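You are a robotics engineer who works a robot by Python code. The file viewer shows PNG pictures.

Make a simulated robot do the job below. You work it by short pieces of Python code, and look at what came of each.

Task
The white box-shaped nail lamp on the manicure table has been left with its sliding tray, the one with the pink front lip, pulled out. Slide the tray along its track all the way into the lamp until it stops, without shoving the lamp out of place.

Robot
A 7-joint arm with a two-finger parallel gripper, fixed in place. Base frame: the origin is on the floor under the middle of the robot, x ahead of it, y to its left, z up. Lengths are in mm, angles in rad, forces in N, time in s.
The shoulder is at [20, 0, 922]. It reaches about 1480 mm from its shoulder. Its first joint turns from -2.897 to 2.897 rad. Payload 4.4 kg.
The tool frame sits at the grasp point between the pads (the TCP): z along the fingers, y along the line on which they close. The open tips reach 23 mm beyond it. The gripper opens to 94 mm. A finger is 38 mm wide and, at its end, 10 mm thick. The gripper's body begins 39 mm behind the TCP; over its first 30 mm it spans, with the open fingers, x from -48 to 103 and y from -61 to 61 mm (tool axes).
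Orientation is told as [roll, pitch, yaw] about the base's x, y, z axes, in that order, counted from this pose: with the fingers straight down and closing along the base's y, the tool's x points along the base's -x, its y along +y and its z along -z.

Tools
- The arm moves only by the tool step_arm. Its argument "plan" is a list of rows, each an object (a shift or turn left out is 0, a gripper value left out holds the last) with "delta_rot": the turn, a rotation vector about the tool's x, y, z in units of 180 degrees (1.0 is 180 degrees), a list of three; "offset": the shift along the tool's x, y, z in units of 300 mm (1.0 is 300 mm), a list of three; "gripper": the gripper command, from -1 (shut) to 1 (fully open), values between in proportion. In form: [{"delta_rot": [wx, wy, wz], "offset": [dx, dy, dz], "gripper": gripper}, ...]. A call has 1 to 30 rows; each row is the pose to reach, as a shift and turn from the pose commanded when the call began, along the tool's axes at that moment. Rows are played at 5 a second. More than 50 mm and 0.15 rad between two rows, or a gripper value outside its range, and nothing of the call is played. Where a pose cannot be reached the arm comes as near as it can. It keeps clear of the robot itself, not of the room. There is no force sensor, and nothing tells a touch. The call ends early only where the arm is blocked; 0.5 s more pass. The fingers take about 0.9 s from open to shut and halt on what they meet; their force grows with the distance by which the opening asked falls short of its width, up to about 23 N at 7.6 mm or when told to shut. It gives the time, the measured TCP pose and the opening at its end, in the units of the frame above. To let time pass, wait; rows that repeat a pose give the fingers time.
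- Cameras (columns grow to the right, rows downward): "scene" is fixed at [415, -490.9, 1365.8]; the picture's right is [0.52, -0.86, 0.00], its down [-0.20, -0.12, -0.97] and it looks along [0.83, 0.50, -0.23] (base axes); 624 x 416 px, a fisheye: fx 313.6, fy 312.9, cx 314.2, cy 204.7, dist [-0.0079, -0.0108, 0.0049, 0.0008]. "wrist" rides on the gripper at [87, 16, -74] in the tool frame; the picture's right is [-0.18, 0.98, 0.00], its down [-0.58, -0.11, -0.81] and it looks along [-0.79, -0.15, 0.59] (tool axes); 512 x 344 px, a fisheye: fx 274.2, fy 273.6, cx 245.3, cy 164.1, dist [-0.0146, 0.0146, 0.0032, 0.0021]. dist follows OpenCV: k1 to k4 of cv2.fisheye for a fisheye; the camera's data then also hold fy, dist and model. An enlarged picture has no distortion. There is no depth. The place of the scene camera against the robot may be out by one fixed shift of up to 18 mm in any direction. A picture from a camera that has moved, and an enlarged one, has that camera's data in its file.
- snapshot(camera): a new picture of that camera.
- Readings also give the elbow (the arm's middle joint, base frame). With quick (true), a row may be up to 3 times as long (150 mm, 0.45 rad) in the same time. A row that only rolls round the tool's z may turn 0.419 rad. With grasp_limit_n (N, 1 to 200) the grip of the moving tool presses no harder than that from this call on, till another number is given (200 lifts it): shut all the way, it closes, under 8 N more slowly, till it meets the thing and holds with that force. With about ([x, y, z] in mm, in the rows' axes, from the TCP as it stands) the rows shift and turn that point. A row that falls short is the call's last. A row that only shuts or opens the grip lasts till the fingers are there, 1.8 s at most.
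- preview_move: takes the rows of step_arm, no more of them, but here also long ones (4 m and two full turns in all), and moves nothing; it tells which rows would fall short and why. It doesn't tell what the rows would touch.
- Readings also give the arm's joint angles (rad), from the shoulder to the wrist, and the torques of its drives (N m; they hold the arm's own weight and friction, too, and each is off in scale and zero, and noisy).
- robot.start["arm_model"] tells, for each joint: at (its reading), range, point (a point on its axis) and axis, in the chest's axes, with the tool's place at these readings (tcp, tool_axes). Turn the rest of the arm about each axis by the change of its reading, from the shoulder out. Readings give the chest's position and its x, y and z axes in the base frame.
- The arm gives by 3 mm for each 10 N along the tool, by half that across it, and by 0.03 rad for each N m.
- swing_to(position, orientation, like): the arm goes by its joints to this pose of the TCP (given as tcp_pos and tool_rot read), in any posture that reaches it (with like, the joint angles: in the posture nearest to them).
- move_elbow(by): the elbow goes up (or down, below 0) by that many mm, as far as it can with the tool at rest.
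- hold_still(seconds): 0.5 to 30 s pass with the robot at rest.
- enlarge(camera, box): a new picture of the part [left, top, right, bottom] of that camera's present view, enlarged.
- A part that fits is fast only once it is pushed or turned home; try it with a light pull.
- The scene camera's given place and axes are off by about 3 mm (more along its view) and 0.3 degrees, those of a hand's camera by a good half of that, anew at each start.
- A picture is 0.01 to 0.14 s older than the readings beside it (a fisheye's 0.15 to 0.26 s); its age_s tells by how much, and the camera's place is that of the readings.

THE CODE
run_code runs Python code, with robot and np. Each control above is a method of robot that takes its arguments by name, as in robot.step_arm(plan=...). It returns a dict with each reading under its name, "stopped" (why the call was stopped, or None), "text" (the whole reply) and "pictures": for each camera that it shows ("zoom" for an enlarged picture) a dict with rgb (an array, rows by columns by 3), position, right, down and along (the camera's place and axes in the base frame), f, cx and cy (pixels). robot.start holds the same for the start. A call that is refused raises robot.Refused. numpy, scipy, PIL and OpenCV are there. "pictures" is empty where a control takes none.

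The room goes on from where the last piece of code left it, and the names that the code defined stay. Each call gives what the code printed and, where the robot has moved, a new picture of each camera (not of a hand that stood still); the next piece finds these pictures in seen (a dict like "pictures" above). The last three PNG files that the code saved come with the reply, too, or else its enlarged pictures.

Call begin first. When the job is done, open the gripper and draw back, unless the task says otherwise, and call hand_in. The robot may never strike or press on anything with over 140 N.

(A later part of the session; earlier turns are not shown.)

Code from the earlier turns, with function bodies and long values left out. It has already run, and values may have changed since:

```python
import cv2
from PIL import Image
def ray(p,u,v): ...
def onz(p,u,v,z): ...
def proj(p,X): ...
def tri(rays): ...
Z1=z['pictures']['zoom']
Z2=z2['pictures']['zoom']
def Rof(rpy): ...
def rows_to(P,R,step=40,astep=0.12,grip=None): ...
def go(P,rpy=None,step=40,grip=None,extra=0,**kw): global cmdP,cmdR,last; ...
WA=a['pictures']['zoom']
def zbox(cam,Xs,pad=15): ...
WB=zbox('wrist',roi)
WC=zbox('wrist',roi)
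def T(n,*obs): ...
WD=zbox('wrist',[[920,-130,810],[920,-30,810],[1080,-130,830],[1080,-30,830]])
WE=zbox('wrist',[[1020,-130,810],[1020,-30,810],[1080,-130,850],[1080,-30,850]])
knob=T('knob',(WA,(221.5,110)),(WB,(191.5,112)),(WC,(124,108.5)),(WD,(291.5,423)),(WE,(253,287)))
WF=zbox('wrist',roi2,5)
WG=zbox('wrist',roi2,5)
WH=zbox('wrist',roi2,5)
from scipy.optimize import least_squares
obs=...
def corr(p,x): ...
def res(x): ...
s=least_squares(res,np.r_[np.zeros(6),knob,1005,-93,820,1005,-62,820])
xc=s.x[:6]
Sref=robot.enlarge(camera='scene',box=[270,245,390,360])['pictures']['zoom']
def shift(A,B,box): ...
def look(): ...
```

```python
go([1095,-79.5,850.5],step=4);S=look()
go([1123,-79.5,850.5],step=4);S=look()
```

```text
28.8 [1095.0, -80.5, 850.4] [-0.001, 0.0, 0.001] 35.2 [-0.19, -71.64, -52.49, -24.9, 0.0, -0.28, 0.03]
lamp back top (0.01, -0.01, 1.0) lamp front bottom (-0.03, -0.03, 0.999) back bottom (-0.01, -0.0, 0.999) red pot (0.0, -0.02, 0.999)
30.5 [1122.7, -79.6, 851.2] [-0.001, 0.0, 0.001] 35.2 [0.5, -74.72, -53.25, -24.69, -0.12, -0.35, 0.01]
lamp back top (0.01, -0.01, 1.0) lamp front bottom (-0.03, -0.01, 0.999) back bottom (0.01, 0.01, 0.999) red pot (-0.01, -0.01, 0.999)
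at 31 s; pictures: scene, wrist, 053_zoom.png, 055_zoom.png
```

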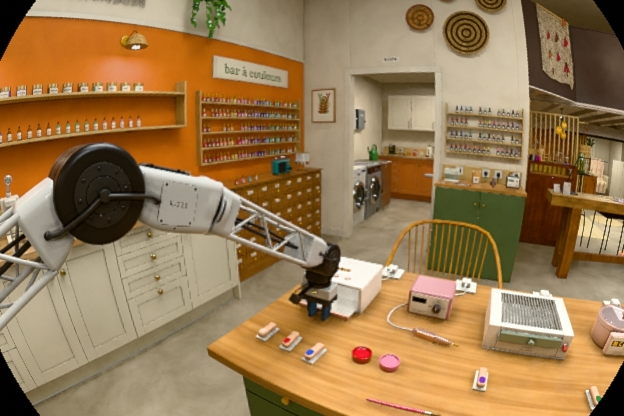

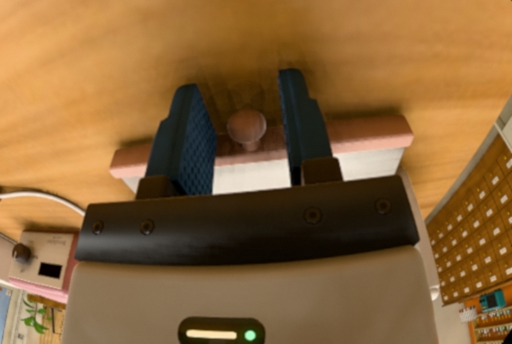

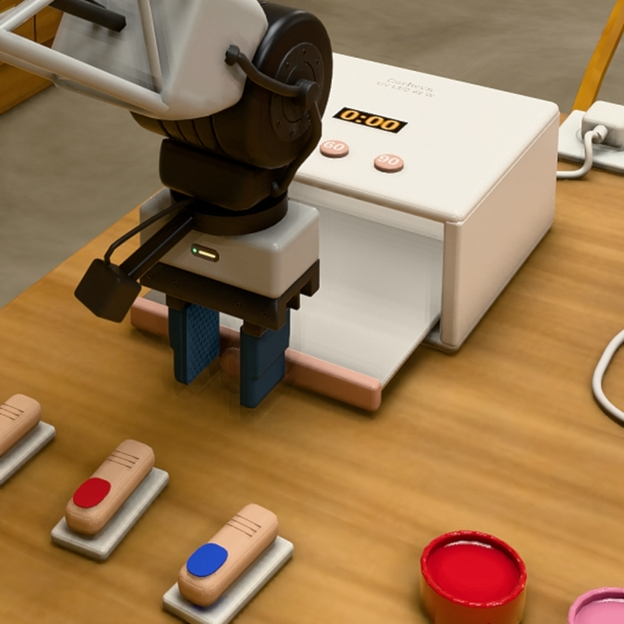

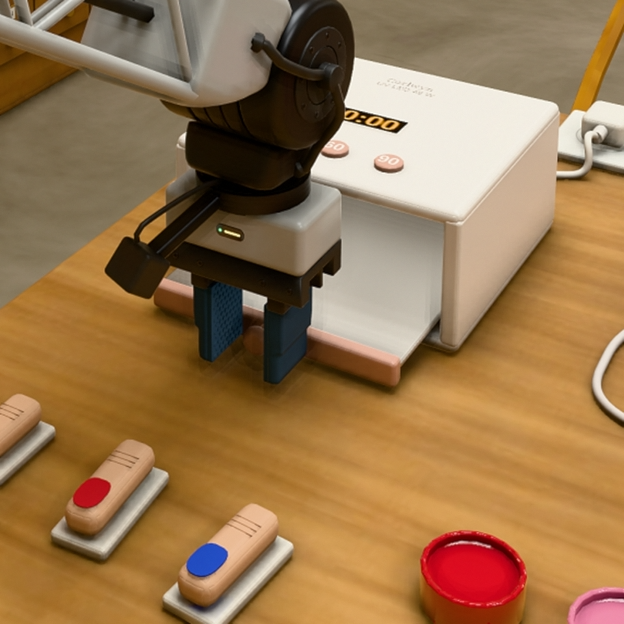

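```python
go([1085,-79.5,853],step=10)
go([1080,-79.5,930],step=25)
go([1080,-79.5,930],[0,0,-1.0],grip=-1,extra=2);robot.hold_still(seconds=0.5)
tcp=np.array(last['tcp_pos']);Rn=Rof(last['tool_rot'])
SP=zbox('scene',[tcp+[0,0,-40],tcp+[0,0,200]],25)
im=SP['rgb'].copy()
sh=np.array([5,3,9.])
for x,y,z_ in [(-48,0,-39),(-48,0,-69),(103,0,-39),(103,0,-69),(-19,0,23),(19,0,23),(0,0,0)]:
    u,v=proj(SP,tcp+Rn@[x,y,z_]-sh);cv2.circle(im,(int(u),int(v)),3,(0,255,0),-1)
Image.fromarray(im).save('prof.png')
go([1080,-79.5,930],[0,0,0],grip=1,extra=2);robot.hold_still(seconds=0.5)
WI=zbox('wrist',[[1120,-190,815],[1120,30,815],[1210,-190,850],[1210,30,850]],5)
Image.fromarray(WI['rgb']).resize((1024,1024),Image.LANCZOS).save('WI.png')
S=look();Image.fromarray(S['rgb']).save('S.png')
```

```text
31.7 [1085.4, -79.3, 853.0] [-0.001, -0.002, 0.001] 35.2 [0.33, -70.28, -51.9, -24.24, -0.28, -0.06, 0.06]
33.0 [1081.7, -80.5, 929.9] [-0.001, -0.002, 0.001] 35.2 [0.61, -69.84, -52.71, -25.29, -0.16, -0.18, 0.11]
35.3 [1081.4, -81.0, 929.6] [-0.004, -0.001, -1.007] 0.0 [0.61, -69.34, -52.21, -24.75, -0.02, -0.17, 0.07]
38.1 [1080.9, -80.3, 929.4] [-0.001, -0.002, -0.001] 94.2 [-0.07, -69.29, -52.09, -24.72, -0.2, -0.09, 0.05]
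lamp back top (0.01, -0.0, 1.0) lamp front bottom (-0.02, -0.02, 0.999) back bottom (0.01, 0.01, 0.999) red pot (0.01, -0.02, 0.999)
at 39 s; pictures: scene, wrist, prof.png, WI.png, S.png
```

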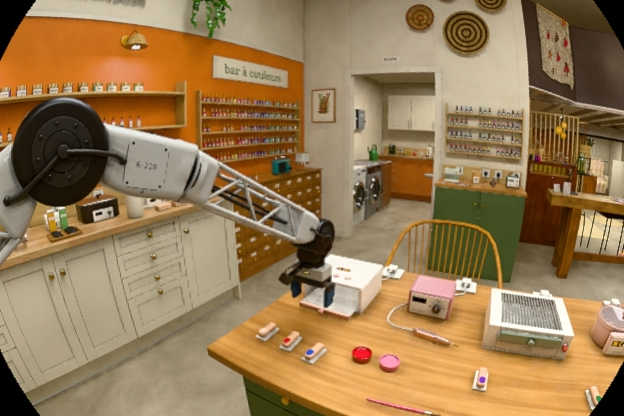

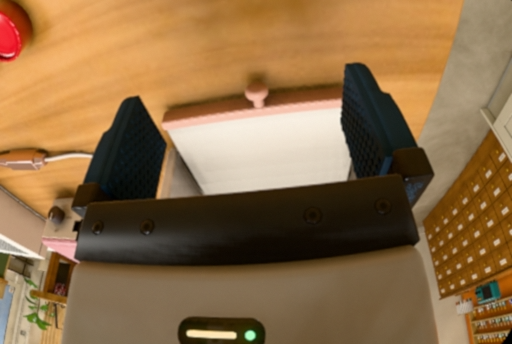

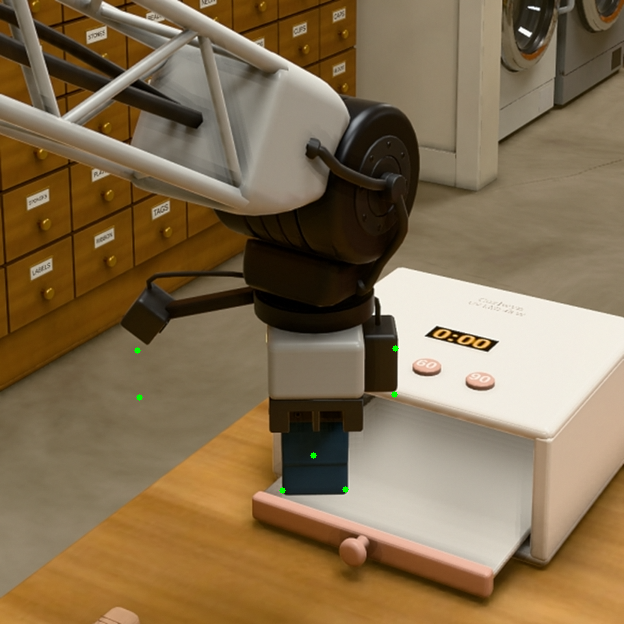

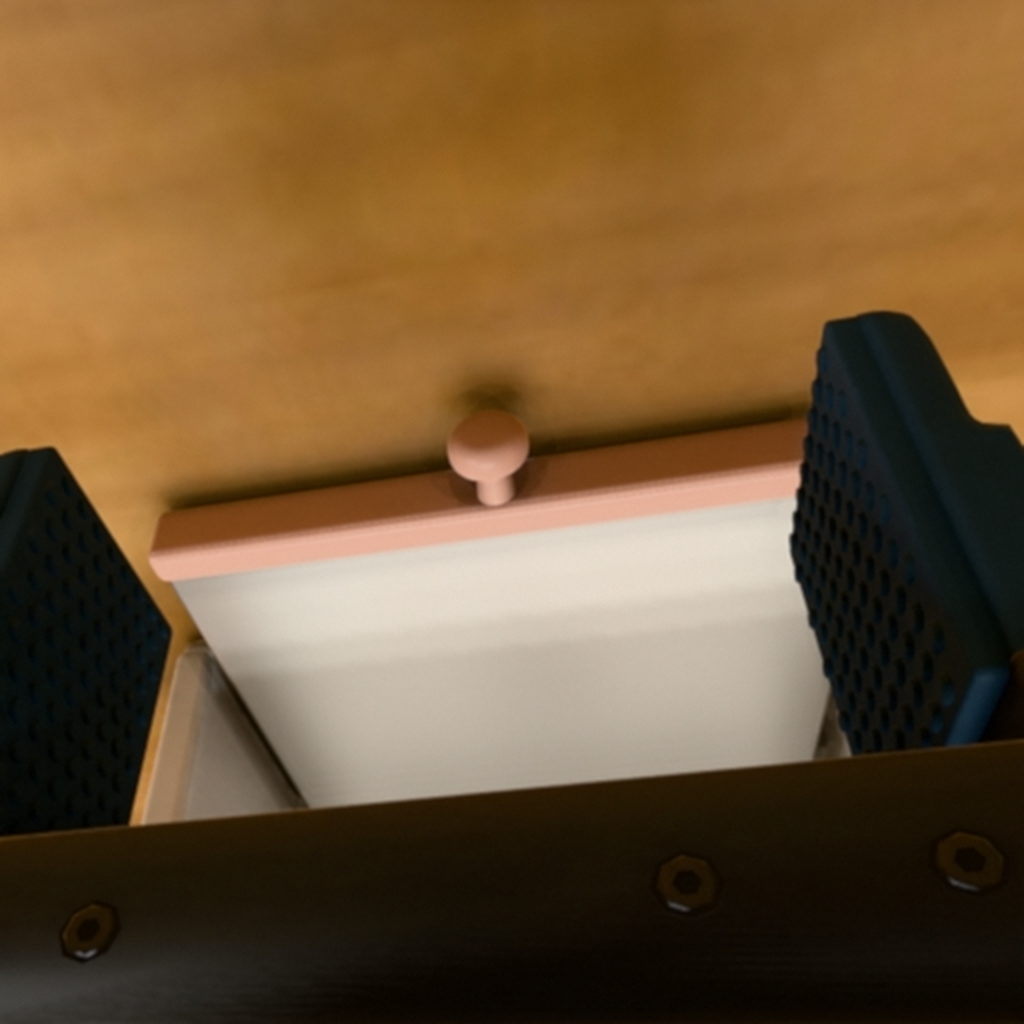

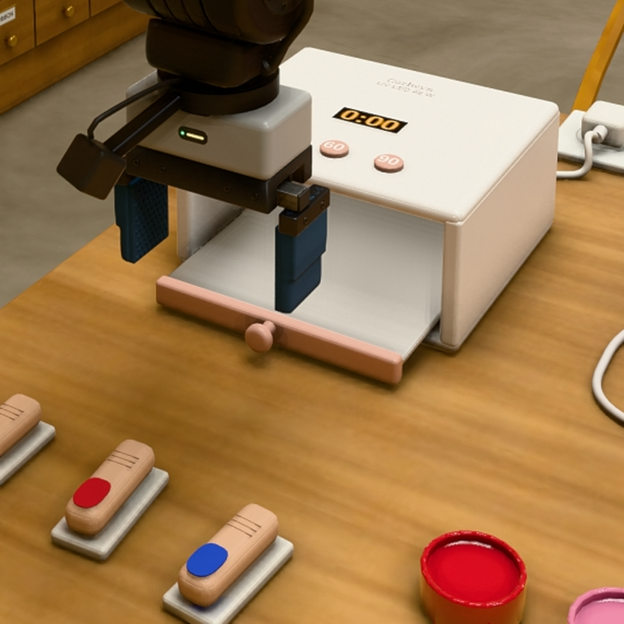

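```python
def ortho(p,xs,ys,zz):
    Xg,Yg=np.meshgrid(xs,ys);P=np.stack([Xg,Yg,np.full_like(Xg,zz)],-1)-p['position']
    u=p['cx']+p['f']*(P@p['right'])/(P@p['along']);v=p['cy']+p['f']*(P@p['down'])/(P@p['along'])
    g=cv2.cvtColor(np.ascontiguousarray(p['rgb']),cv2.COLOR_RGB2GRAY).astype(np.float32)
    o=cv2.remap(g,u.astype(np.float32),v.astype(np.float32),cv2.INTER_LINEAR,borderMode=cv2.BORDER_CONSTANT,borderValue=np.nan)
    return o
def hp(o):
    m=np.isfinite(o).astype(np.float32);a=np.nan_to_num(o)
    b=lambda s_:cv2.GaussianBlur(a,(0,0),s_)/np.maximum(cv2.GaussianBlur(m,(0,0),s_),1e-3)
    return np.where(m>0,b(1.0)-b(6),np.nan)
for nm,(A,B,xs,ys) in dict(FG=(WF,WG,np.arange(1012,1040,.5),np.arange(-115,-45,.5)),FH=(WF,WH,np.arange(1012,1040,.5),np.arange(-115,-45,.5)),AB=(WA,WB,np.arange(1015,1045,.5),np.arange(-130,20,.5)),BC=(WB,WC,np.arange(1015,1045,.5),np.arange(-130,20,.5))).items():
    for lab,x in (('raw',np.zeros(6)),('cor',xc)):
        out=[]
        for zz in np.arange(800,830,1.):
            a=hp(ortho(corr(A,x),xs,ys,zz));b=hp(ortho(corr(B,x),xs,ys,zz));m=np.isfinite(a)&np.isfinite(b)
            out.append((np.corrcoef(a[m],b[m])[0,1],zz))
        print(nm,lab,np.round(max(out),2))
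WIc=corr(WI,xc)
print('knob now',onz(WIc,244,222.5,829.5),onz(WI,244,222.5,831))
print('lamp front bottom R',onz(WIc,95,324,815),onz(corr(WA,xc),126,334,815),onz(corr(WA,xc),420,296,815))
```

```text
FG raw [  0.71 817.  ]
FG cor [  0.72 814.  ]
FH raw [  0.65 818.  ]
FH cor [  0.64 815.  ]
AB raw [  0.41 808.  ]
AB cor [  0.42 804.  ]
BC raw [  0.83 811.  ]
BC cor [  0.95 810.  ]
knob now [1129.32419179  -79.79380885  829.5       ] [1130.15546447  -80.31153941  831.        ]
lamp front bottom R [1201.48290859 -184.87773228  815.        ] [1204.17701723 -181.06437839  815.        ] [1204.08172855   24.11936784  815.        ]
at 39 s; pictures: none, as the robot has not moved
```

```python
go([1085,-80,915],[0,-0.245,0],grip=-1,extra=4)
go([1090,-80,865],step=15)
go([1094,-80,848.5],step=5,extra=2);robot.hold_still(seconds=0.5)
S=look()
SE=robot.enlarge(camera='scene',box=[290,285,350,345])['pictures']['zoom']
```

```text
40.1 [1085.2, -81.2, 915.9] [0.004, -0.242, -0.003] 0.4 [0.23, -66.71, -51.42, -24.43, -0.2, -0.45, 0.07]
41.4 [1090.1, -82.5, 864.5] [0.004, -0.241, -0.003] 0.4 [0.29, -69.79, -52.4, -24.08, -0.24, -0.54, 0.12]
42.6 [1094.1, -80.8, 848.9] [0.004, -0.241, -0.003] 0.4 [-0.04, -69.17, -51.54, -23.67, -0.12, -0.59, 0.07]
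lamp back top (0.01, -0.01, 1.0) lamp front bottom (-0.03, -0.02, 0.999) back bottom (0.01, 0.01, 0.999) red pot (0.02, -0.01, 0.999)
at 43 s; pictures: scene, wrist, 073_zoom.png, 074_zoom.png
```

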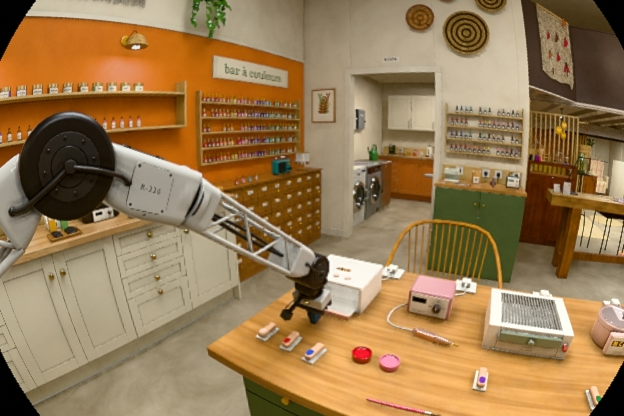

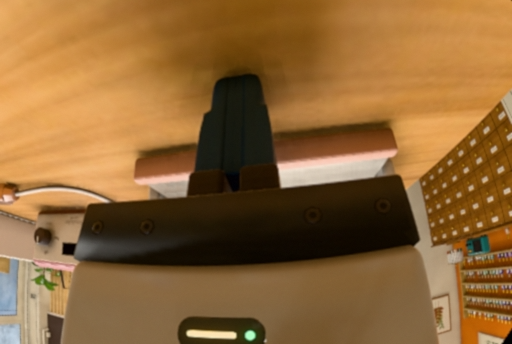

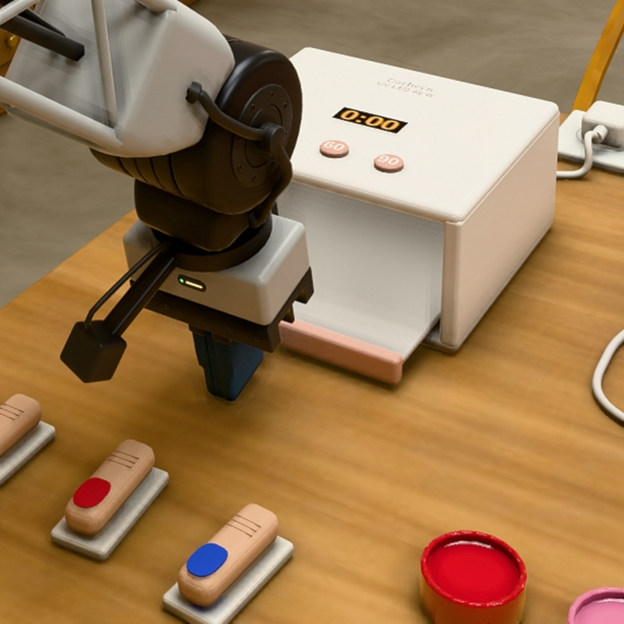

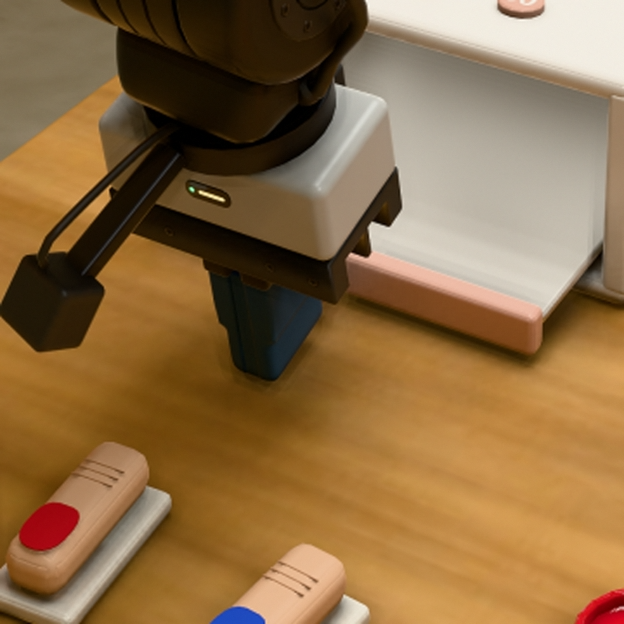

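```python
Sprev=S
lipref=S
sh=np.array([5,3,9.])
def lipx(S):
    # pink lip's right end: rightmost pink pixel column and its mean row
    im=S['rgb'].astype(int);sub=im[300:400,360:460]
    m=(sub[...,0]-sub[...,1]>45)&(sub[...,1]-sub[...,2]<35)&(sub[...,0]>130)
    m=cv2.morphologyEx(m.astype(np.uint8),cv2.MORPH_OPEN,np.ones((3,3),np.uint8))>0
    cols=np.where(m.sum(0)>6)[0];c=cols.max();rows=np.where(m[:,c-3])[0]
    return 360+c,300+rows.min(),300+rows.max()
print(lipx(S))
for x in (1105,1120,1135):
    go([x,-79.5,847.2],step=3);S=look();print(' lip',lipx(S))
```

```text
(np.int64(399), np.int64(354), np.int64(364))
44.3 [1106.7, -80.8, 848.2] [0.004, -0.241, -0.003] 0.4 [0.01, -70.23, -52.34, -24.21, -0.1, -0.44, -0.05]
lamp back top (0.01, -0.01, 1.0) lamp front bottom (-0.02, -0.02, 0.999) back bottom (0.01, 0.01, 0.999) red pot (0.01, -0.01, 0.999)
 lip (np.int64(402), np.int64(351), np.int64(361))
45.7 [1120.1, -79.8, 846.4] [0.004, -0.241, -0.003] 0.4 [-0.33, -71.75, -52.51, -24.32, -0.11, -0.72, 0.16]
lamp back top (0.01, -0.01, 1.0) lamp front bottom (-0.01, -0.02, 0.999) back bottom (0.0, -0.0, 0.999) red pot (0.02, -0.01, 0.999)
 lip (np.int64(412), np.int64(339), np.int64(349))
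47.0 [1137.0, -79.9, 848.5] [0.004, -0.241, -0.003] 0.4 [0.7, -73.1, -53.4, -25.22, -0.17, -0.54, -0.01]
lamp back top (0.01, -0.01, 1.0) lamp front bottom (-0.04, -0.04, 0.998) back bottom (-0.01, -0.01, 0.999) red pot (0.01, -0.01, 0.999)
 lip (np.int64(422), np.int64(328), np.int64(339))
at 47 s; pictures: scene, wrist, 077_zoom.png, 079_zoom.png, 081_zoom.png
```

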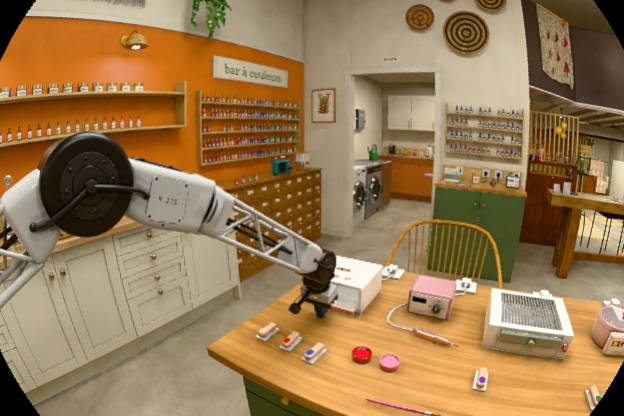

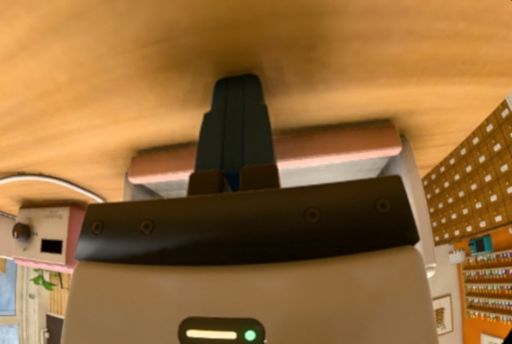

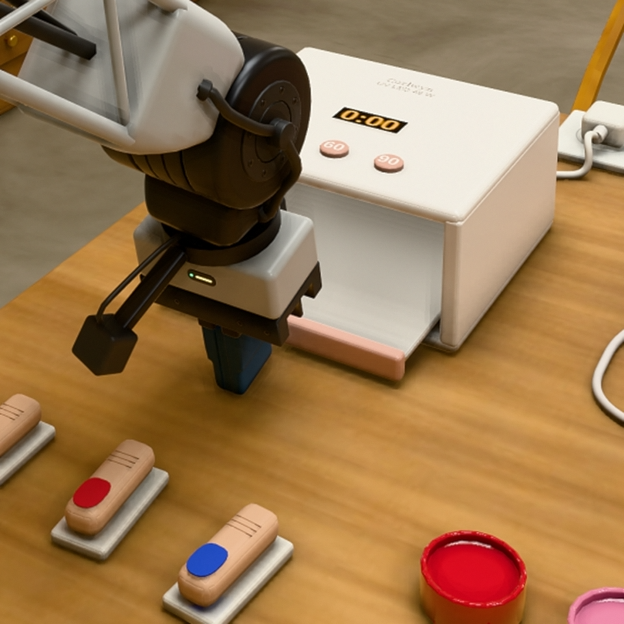

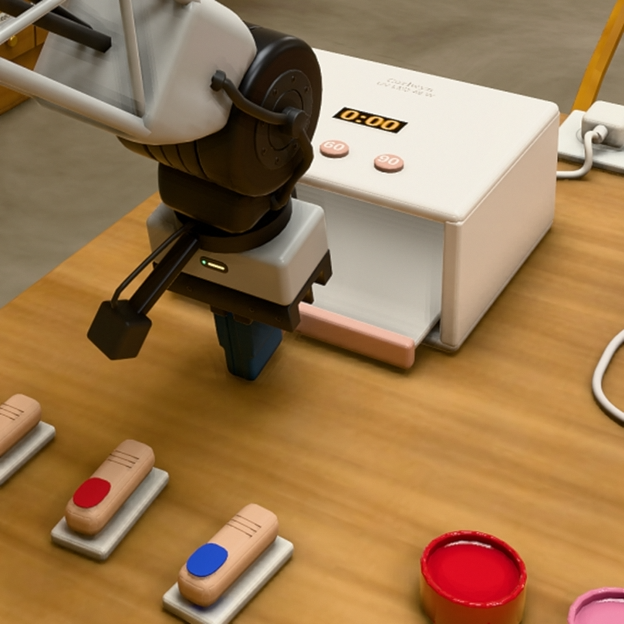

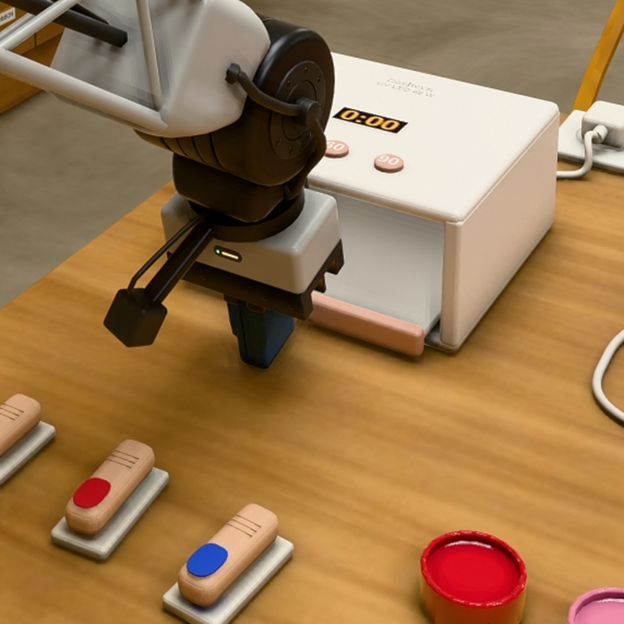

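```python
def lampmove(S):
    a=shift(Sref,S,(520,85,575,135));b=shift(Sref,S,(530,205,570,250))
    return a[:2],b[:2],max(np.hypot(*a[:2]),np.hypot(*b[:2]))
def grab(): return robot.enlarge(camera='scene',box=[270,245,390,360])['pictures']['zoom']
def lipstep(A,B):
    c,t,b=lipx(A);return shift(A,B,(int(c)-22,int(t)-8,int(c)+4,int(b)+20))
def creep(xs):
    global S
    for x in xs:
        go([x,-79.5,847.2],step=2,extra=1);S2=grab();lm=lampmove(S2)
        print('  cmd',x,'lip',[int(v) for v in lipx(S2)],lipstep(S,S2),'lamp',lm);S=S2
        if lm[2]>0.2: print('lamp stirred');break
creep([1143,1146,1148,1150,1152,1154])
```

```text
48.1 [1141.6, -79.2, 847.7] [0.005, -0.237, -0.003] 0.4 [0.37, -72.91, -55.37, -27.25, -0.06, -1.5, 0.09]
  cmd 1143 lip [425, 322, 332] (4.06, -5.33, 0.995) lamp ((0.18, -0.22), (-0.02, -0.05), np.float64(0.2842534080710379))
lamp stirred
at 48 s; pictures: scene, wrist, 084_zoom.png
```

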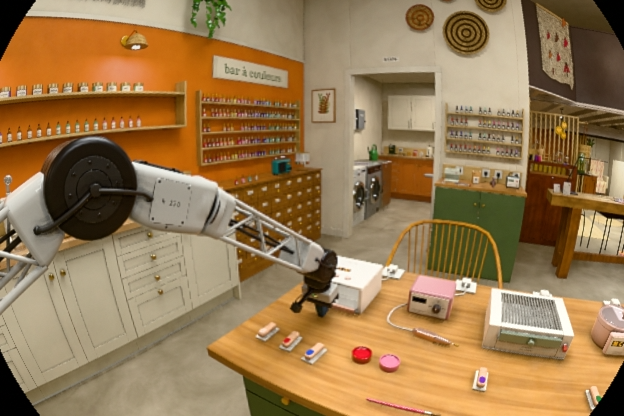

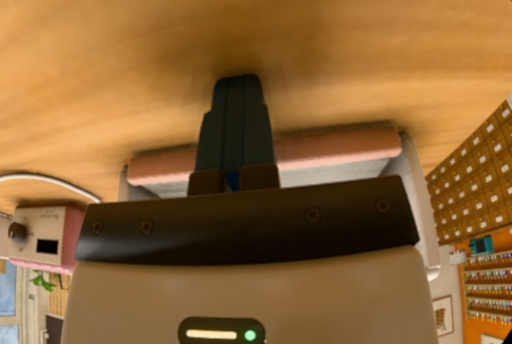

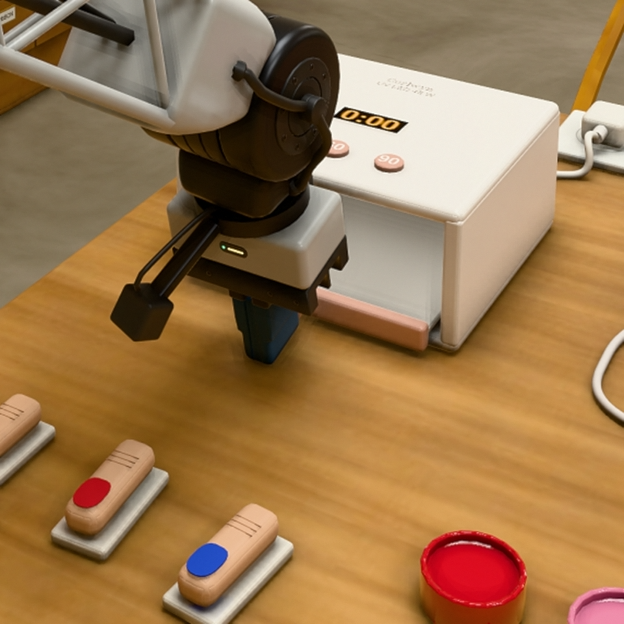

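```python
go([1120,-79.5,850],step=5)
go([1090,-79.5,930],step=20)
go([1125,-130,925],[0,0,0.35],grip=1,extra=3);robot.hold_still(seconds=0.5)
S2=look();print(lipx(S2),lipstep(S,S2))
WJ=zbox('wrist',[[1160,-195,815],[1160,-60,815],[1215,-195,850],[1215,-60,850]],5)
SJ=robot.enlarge(camera='scene',box=[335,288,370,323])['pictures']['zoom']
```

```text
49.4 [1119.7, -79.8, 850.0] [0.003, -0.243, -0.003] 0.4 [0.63, -70.77, -52.21, -24.19, -0.24, -0.35, 0.07]
50.9 [1090.3, -80.2, 929.5] [0.003, -0.243, -0.003] 0.4 [-0.64, -67.57, -52.12, -24.66, -0.01, -0.42, 0.07]
52.3 [1127.4, -131.1, 924.8] [0.003, 0.003, 0.35] 94.0 [-0.47, -74.23, -53.26, -25.4, -0.25, -0.23, 0.13]
lamp back top (0.69, -0.93, 0.997) lamp front bottom (0.81, -1.34, 0.993) back bottom (-0.18, -0.31, 0.997) red pot (-0.04, -0.01, 0.998)
(np.int64(426), np.int64(322), np.int64(331)) (0.82, -1.09, 0.998)
at 53 s; pictures: scene, wrist, 090_zoom.png, 092_zoom.png, 093_zoom.png
```

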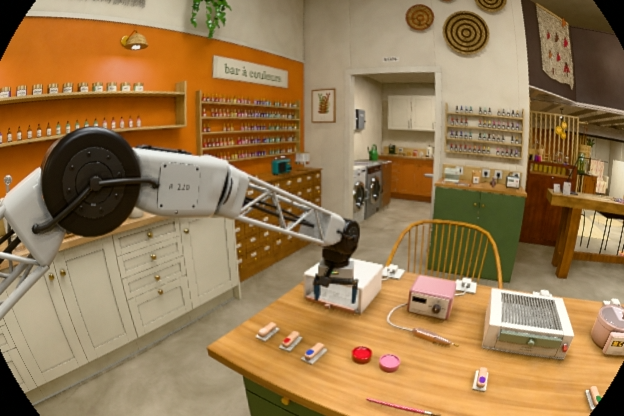

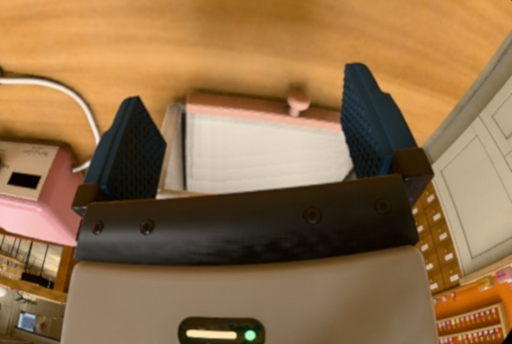

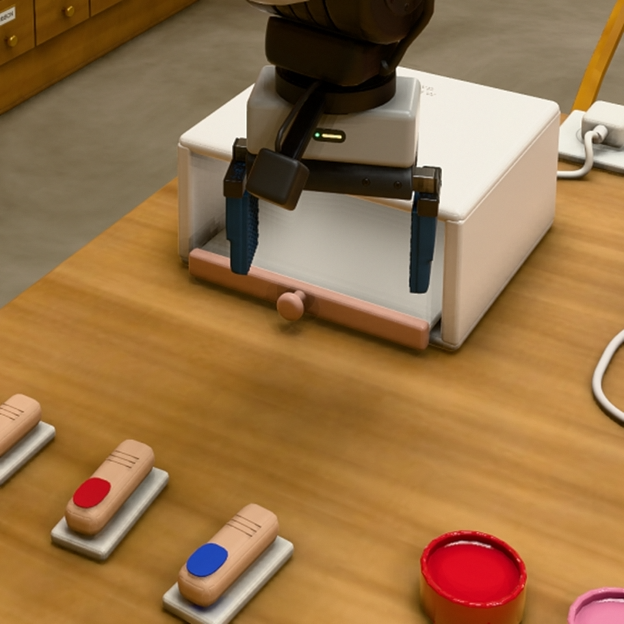

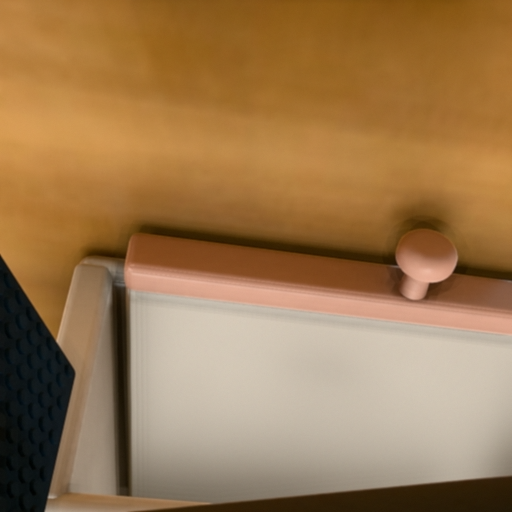

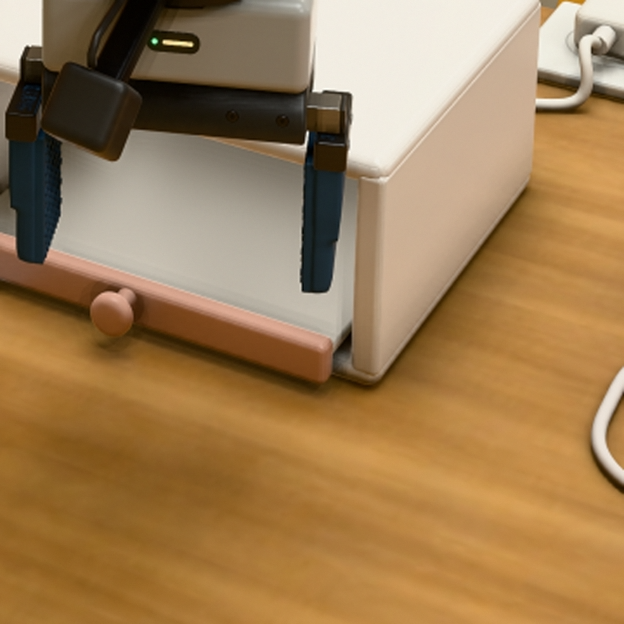

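```python
go([1125,-130,975])
print(robot.preview_move(plan=rows_to([1212,-215,975],Rof([0,0,np.pi/2])))['text'])
go([1212,-215,975],[0,0,np.pi/2])
go([1212,-215,950],step=15,extra=2);robot.hold_still(seconds=0.6)
WK=zbox('wrist',[[1160,-190,815],[1160,-90,815],[1225,-190,850],[1225,-90,850]],0)
print(WK['position'])
Image.fromarray(WK['rgb']).resize((1024,1024),Image.LANCZOS).save('WK.png')
```

```text
53.6 [1127.0, -129.7, 976.6] [0.003, 0.0, 0.347] 94.0 [0.6, -71.73, -52.07, -25.44, -0.19, -0.14, -0.03]
every row is in reach
56.2 [1213.5, -215.2, 976.2] [0.001, 0.0, 1.575] 94.0 [0.43, -79.95, -54.73, -26.68, -0.15, -0.22, 0.12]
57.0 [1213.2, -216.8, 950.0] [0.0, 0.002, 1.573] 94.0 [0.26, -81.45, -56.08, -26.25, -0.26, -0.22, 0.01]
[1196.1 -302.5 1024.1]
at 58 s; pictures: scene, wrist, WK.png
```

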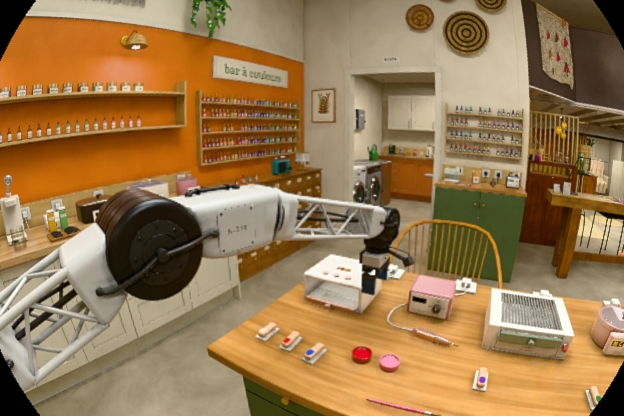

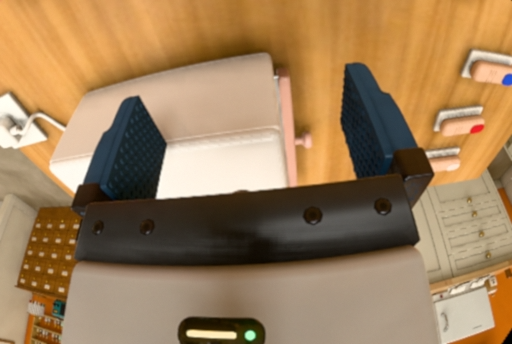

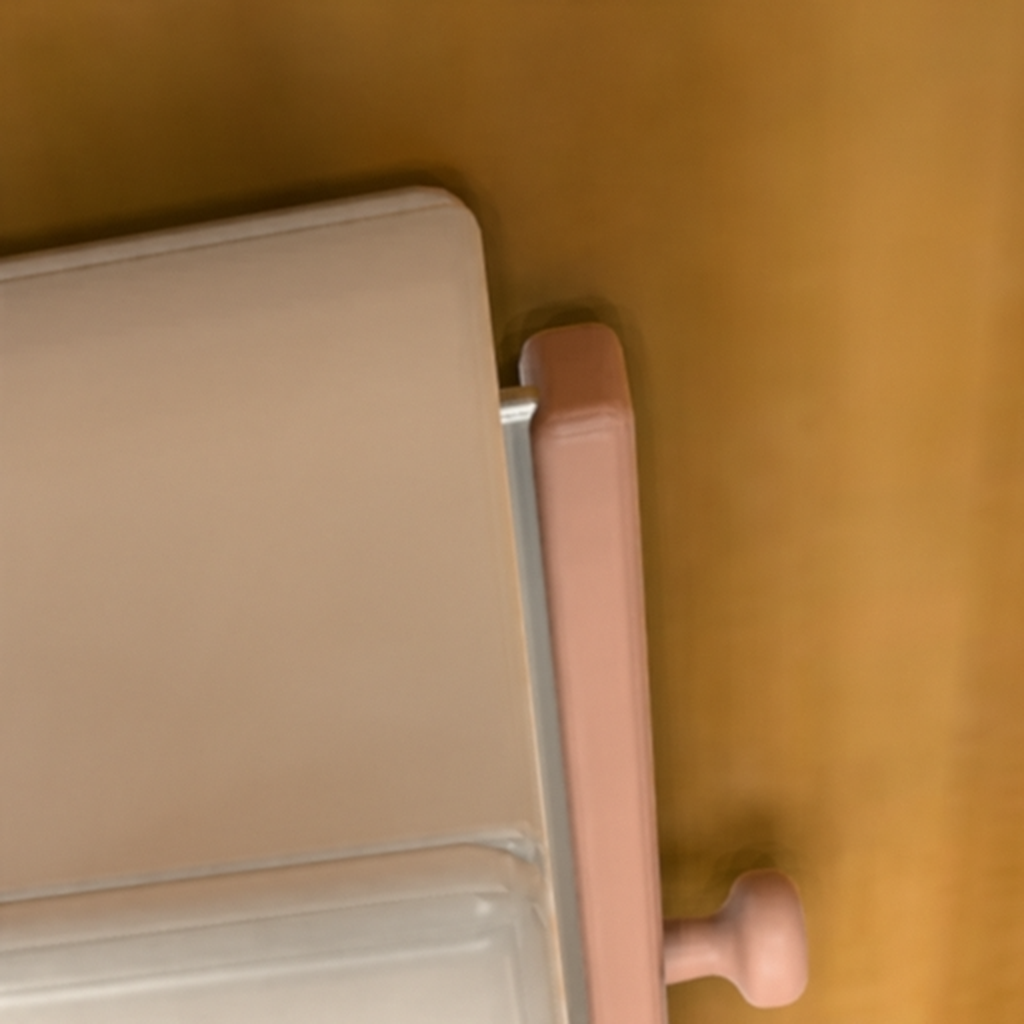

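```python
Kc=corr(WK,xc)
for n,(u,v,zz) in dict(lamp_bottom=(482,235,818),lamp_top=(545,860,905),lip_back_low=(520,370,820),lip_back_top=(540,500,837),lip_front_top=(638,500,837),knob_front=(808,935,830)).items():
    print(n,onz(Kc,u/2,v/2,zz).round(1))
```

```text
lamp_bottom [1196.1 -177.2  818. ]
lamp_top [1196.6 -177.   905. ]
lip_back_low [1193.7 -162.2  820. ]
lip_back_top [1193.2 -158.3  837. ]
lip_front_top [1183.2 -156.5  837. ]
knob_front [1163.6  -77.1  830. ]
at 58 s; pictures: none, as the robot has not moved
```

```python
go([1212,-215,985],step=20)
go([1100,-100,985],[0,0,0])
go([1115,-90,905],[0,-0.44,0],step=25,extra=2);robot.hold_still(seconds=0.6)
WL=zbox('wrist',[[1200,-180,820],[1200,20,820],[1380,-170,850],[1380,10,850]],3)
print(WL['position'])
Image.fromarray(WL['rgb']).resize((1024,1024),Image.LANCZOS).save('WL.png')
```

```text
58.5 [1212.2, -215.6, 985.7] [0.002, 0.002, 1.573] 94.0 [0.38, -81.52, -56.49, -27.67, -0.21, -0.18, 0.07]
61.7 [1099.9, -101.2, 986.1] [0.007, -0.001, -0.002] 94.0 [0.48, -70.08, -52.59, -25.57, -0.11, -0.08, 0.03]
62.9 [1116.0, -90.0, 905.2] [0.0, -0.439, -0.004] 94.0 [0.91, -67.36, -50.91, -24.25, -0.09, -0.75, 0.02]
[1004.9  -72.6  934.1]
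at 64 s; pictures: scene, wrist, WL.png
```

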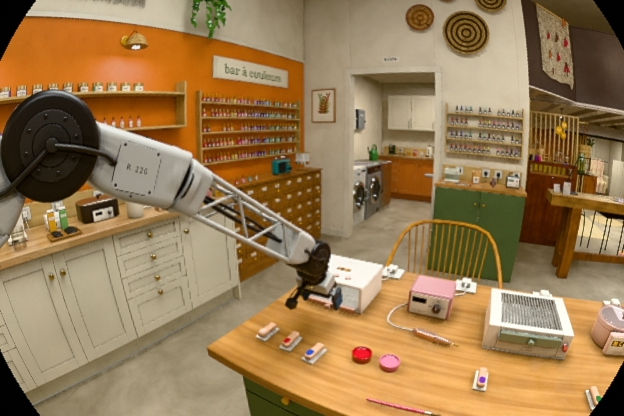

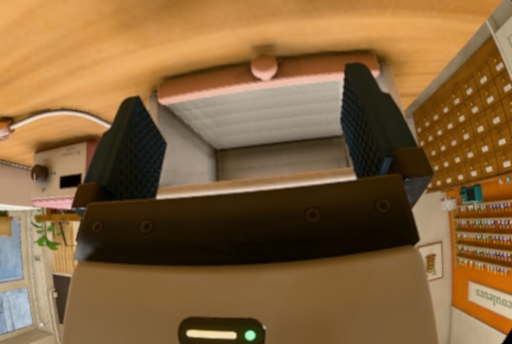

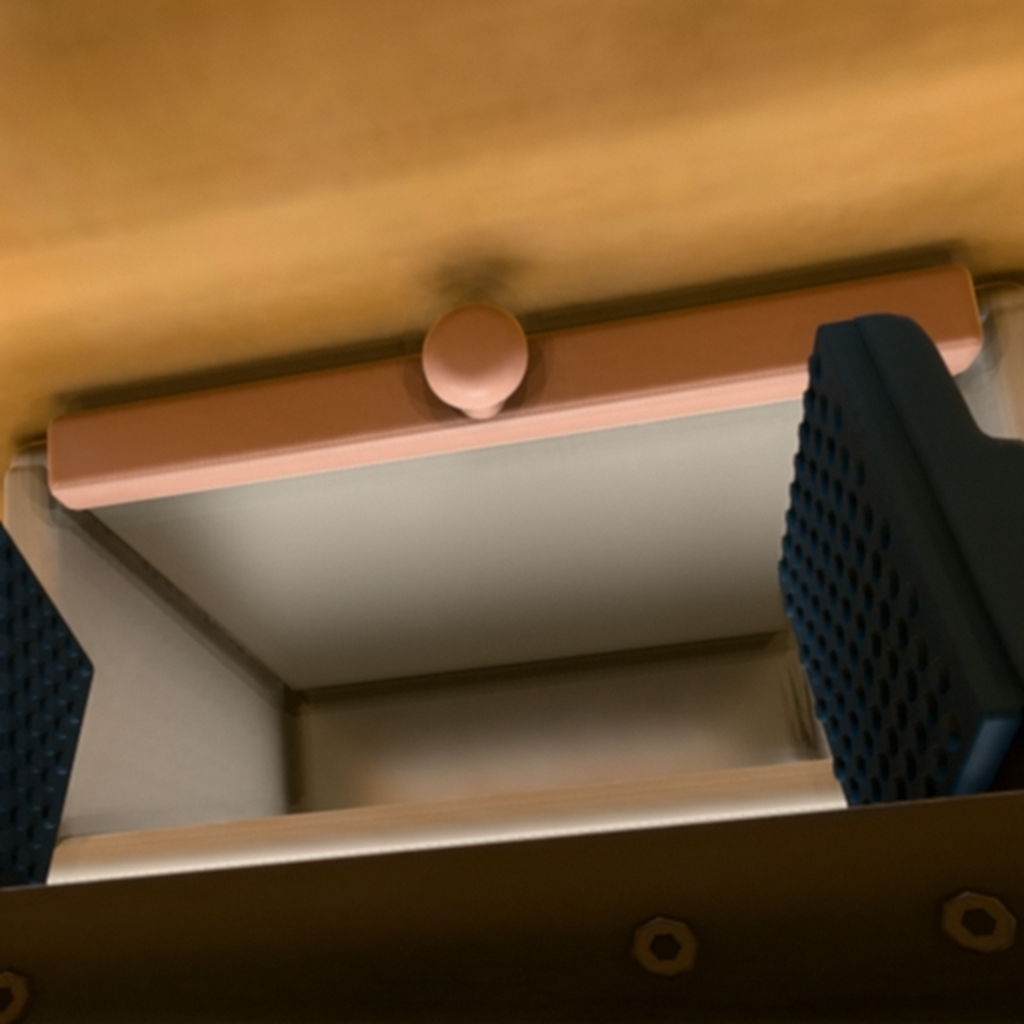

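```python
go([1060,-90,990],[0,0,0],step=25)
go([850,-150,1080],grip=1);robot.hold_still(seconds=2)
F1=robot.enlarge(camera='scene',box=[270,240,400,345])['pictures']['zoom']
F2=robot.enlarge(camera='scene',box=[190,220,500,416])['pictures']['zoom']
print('lamp',shift(Z1,F1,(480,150,530,200)),shift(Z1,F1,(235,165,385,240)),shift(Z1,F1,(150,190,190,235)))
for n,b in dict(f1=(140,258,185,298),f2=(177,274,220,316),f3=(212,295,258,338),pots=(290,300,382,364),drill=(380,188,470,270),brush=(320,405,478,485)).items():print(n,shift(Z2,F2,b))
S3=grab();print('lip since release',lipstep(S2,S3))
Image.fromarray(F1['rgb']).save('F1.png');Image.fromarray(F2['rgb']).save('F2.png')
```

```text
65.0 [1059.2, -91.6, 990.8] [0.0, -0.005, -0.006] 94.0 [-0.2, -67.4, -51.88, -25.5, -0.13, -0.1, 0.1]
66.7 [849.2, -148.9, 1080.7] [0.0, -0.007, -0.007] 94.0 [-0.27, -49.44, -45.37, -25.6, -0.24, -0.26, -0.03]
lamp (0.61, -0.89, 0.996) (0.93, -0.92, 0.995) (10.38, -20.0, 0.761)
f1 (-0.01, -0.0, 0.998)
f2 (-0.01, -0.01, 0.991)
f3 (-0.01, 0.01, 0.998)
pots (-0.01, 0.0, 0.999)
drill (0.0, 0.0, 0.999)
brush (-0.02, 0.02, 0.998)
lip since release (-0.25, 0.23, 0.997)
at 69 s; pictures: scene, wrist, F1.png, F2.png
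```

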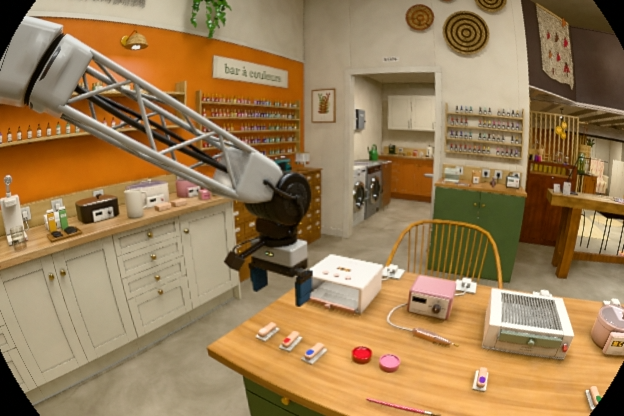

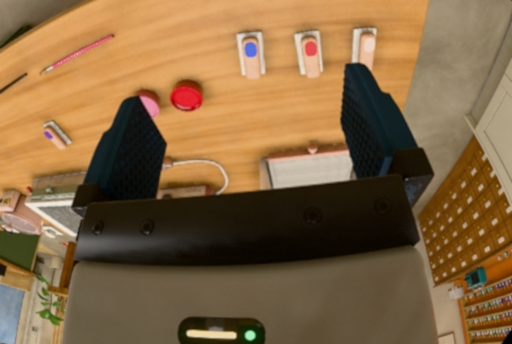

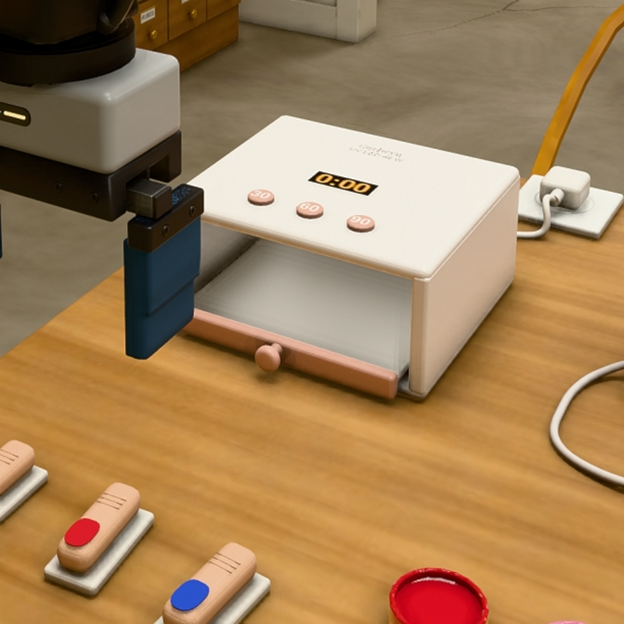

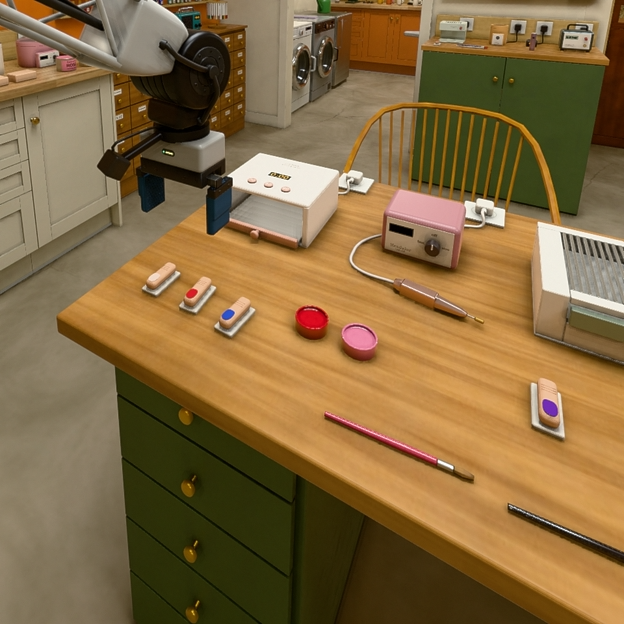

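```python
for i in range(2):
    robot.hold_still(seconds=12);S4=grab();print(lipstep(S3,S4),lampmove(S4))
print(shift(S2,S4,(275,288,310,322)),shift(S3,S4,(275,288,310,322)),shift(S2,S4,(446,320,480,362)))
```

```text
(-0.02, -0.01, 1.0) ((0.7, -0.92), (-0.16, -0.28), np.float64(1.156027681329474))
(-0.03, -0.01, 1.0) ((0.7, -0.92), (-0.16, -0.27), np.float64(1.156027681329474))
(0.07, 0.15, 0.99) (0.0, -0.0, 1.0) (-0.04, 0.01, 0.996)
at 93 s; pictures: scene, wrist, 118_zoom.png, 120_zoom.png
```

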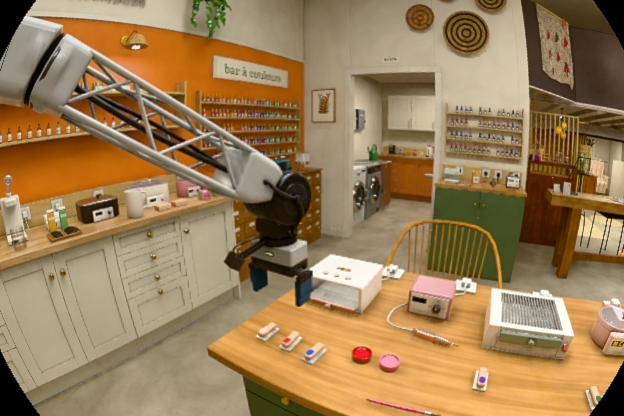

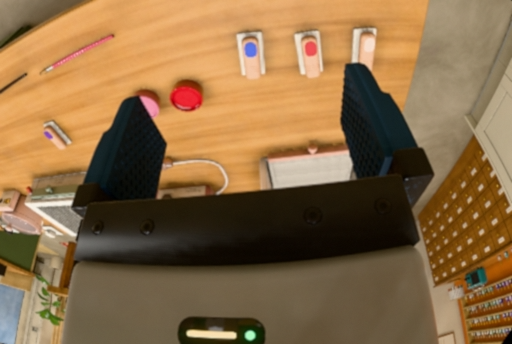

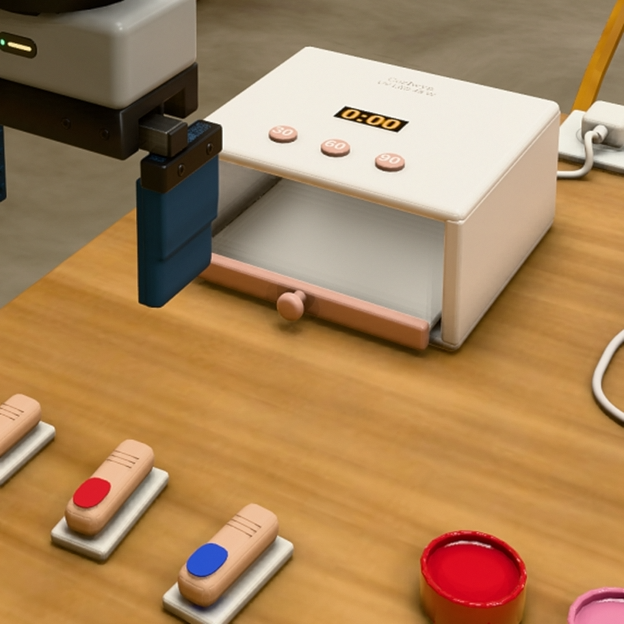

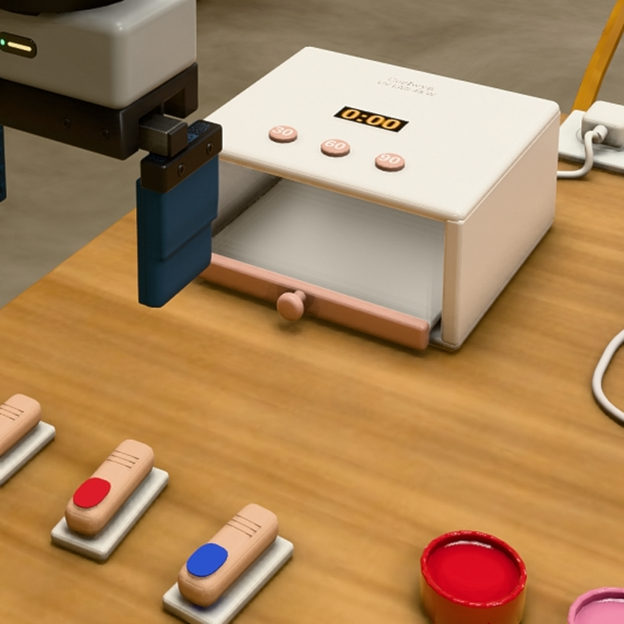

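Request:
hand_in()

```text
Handed in.
```

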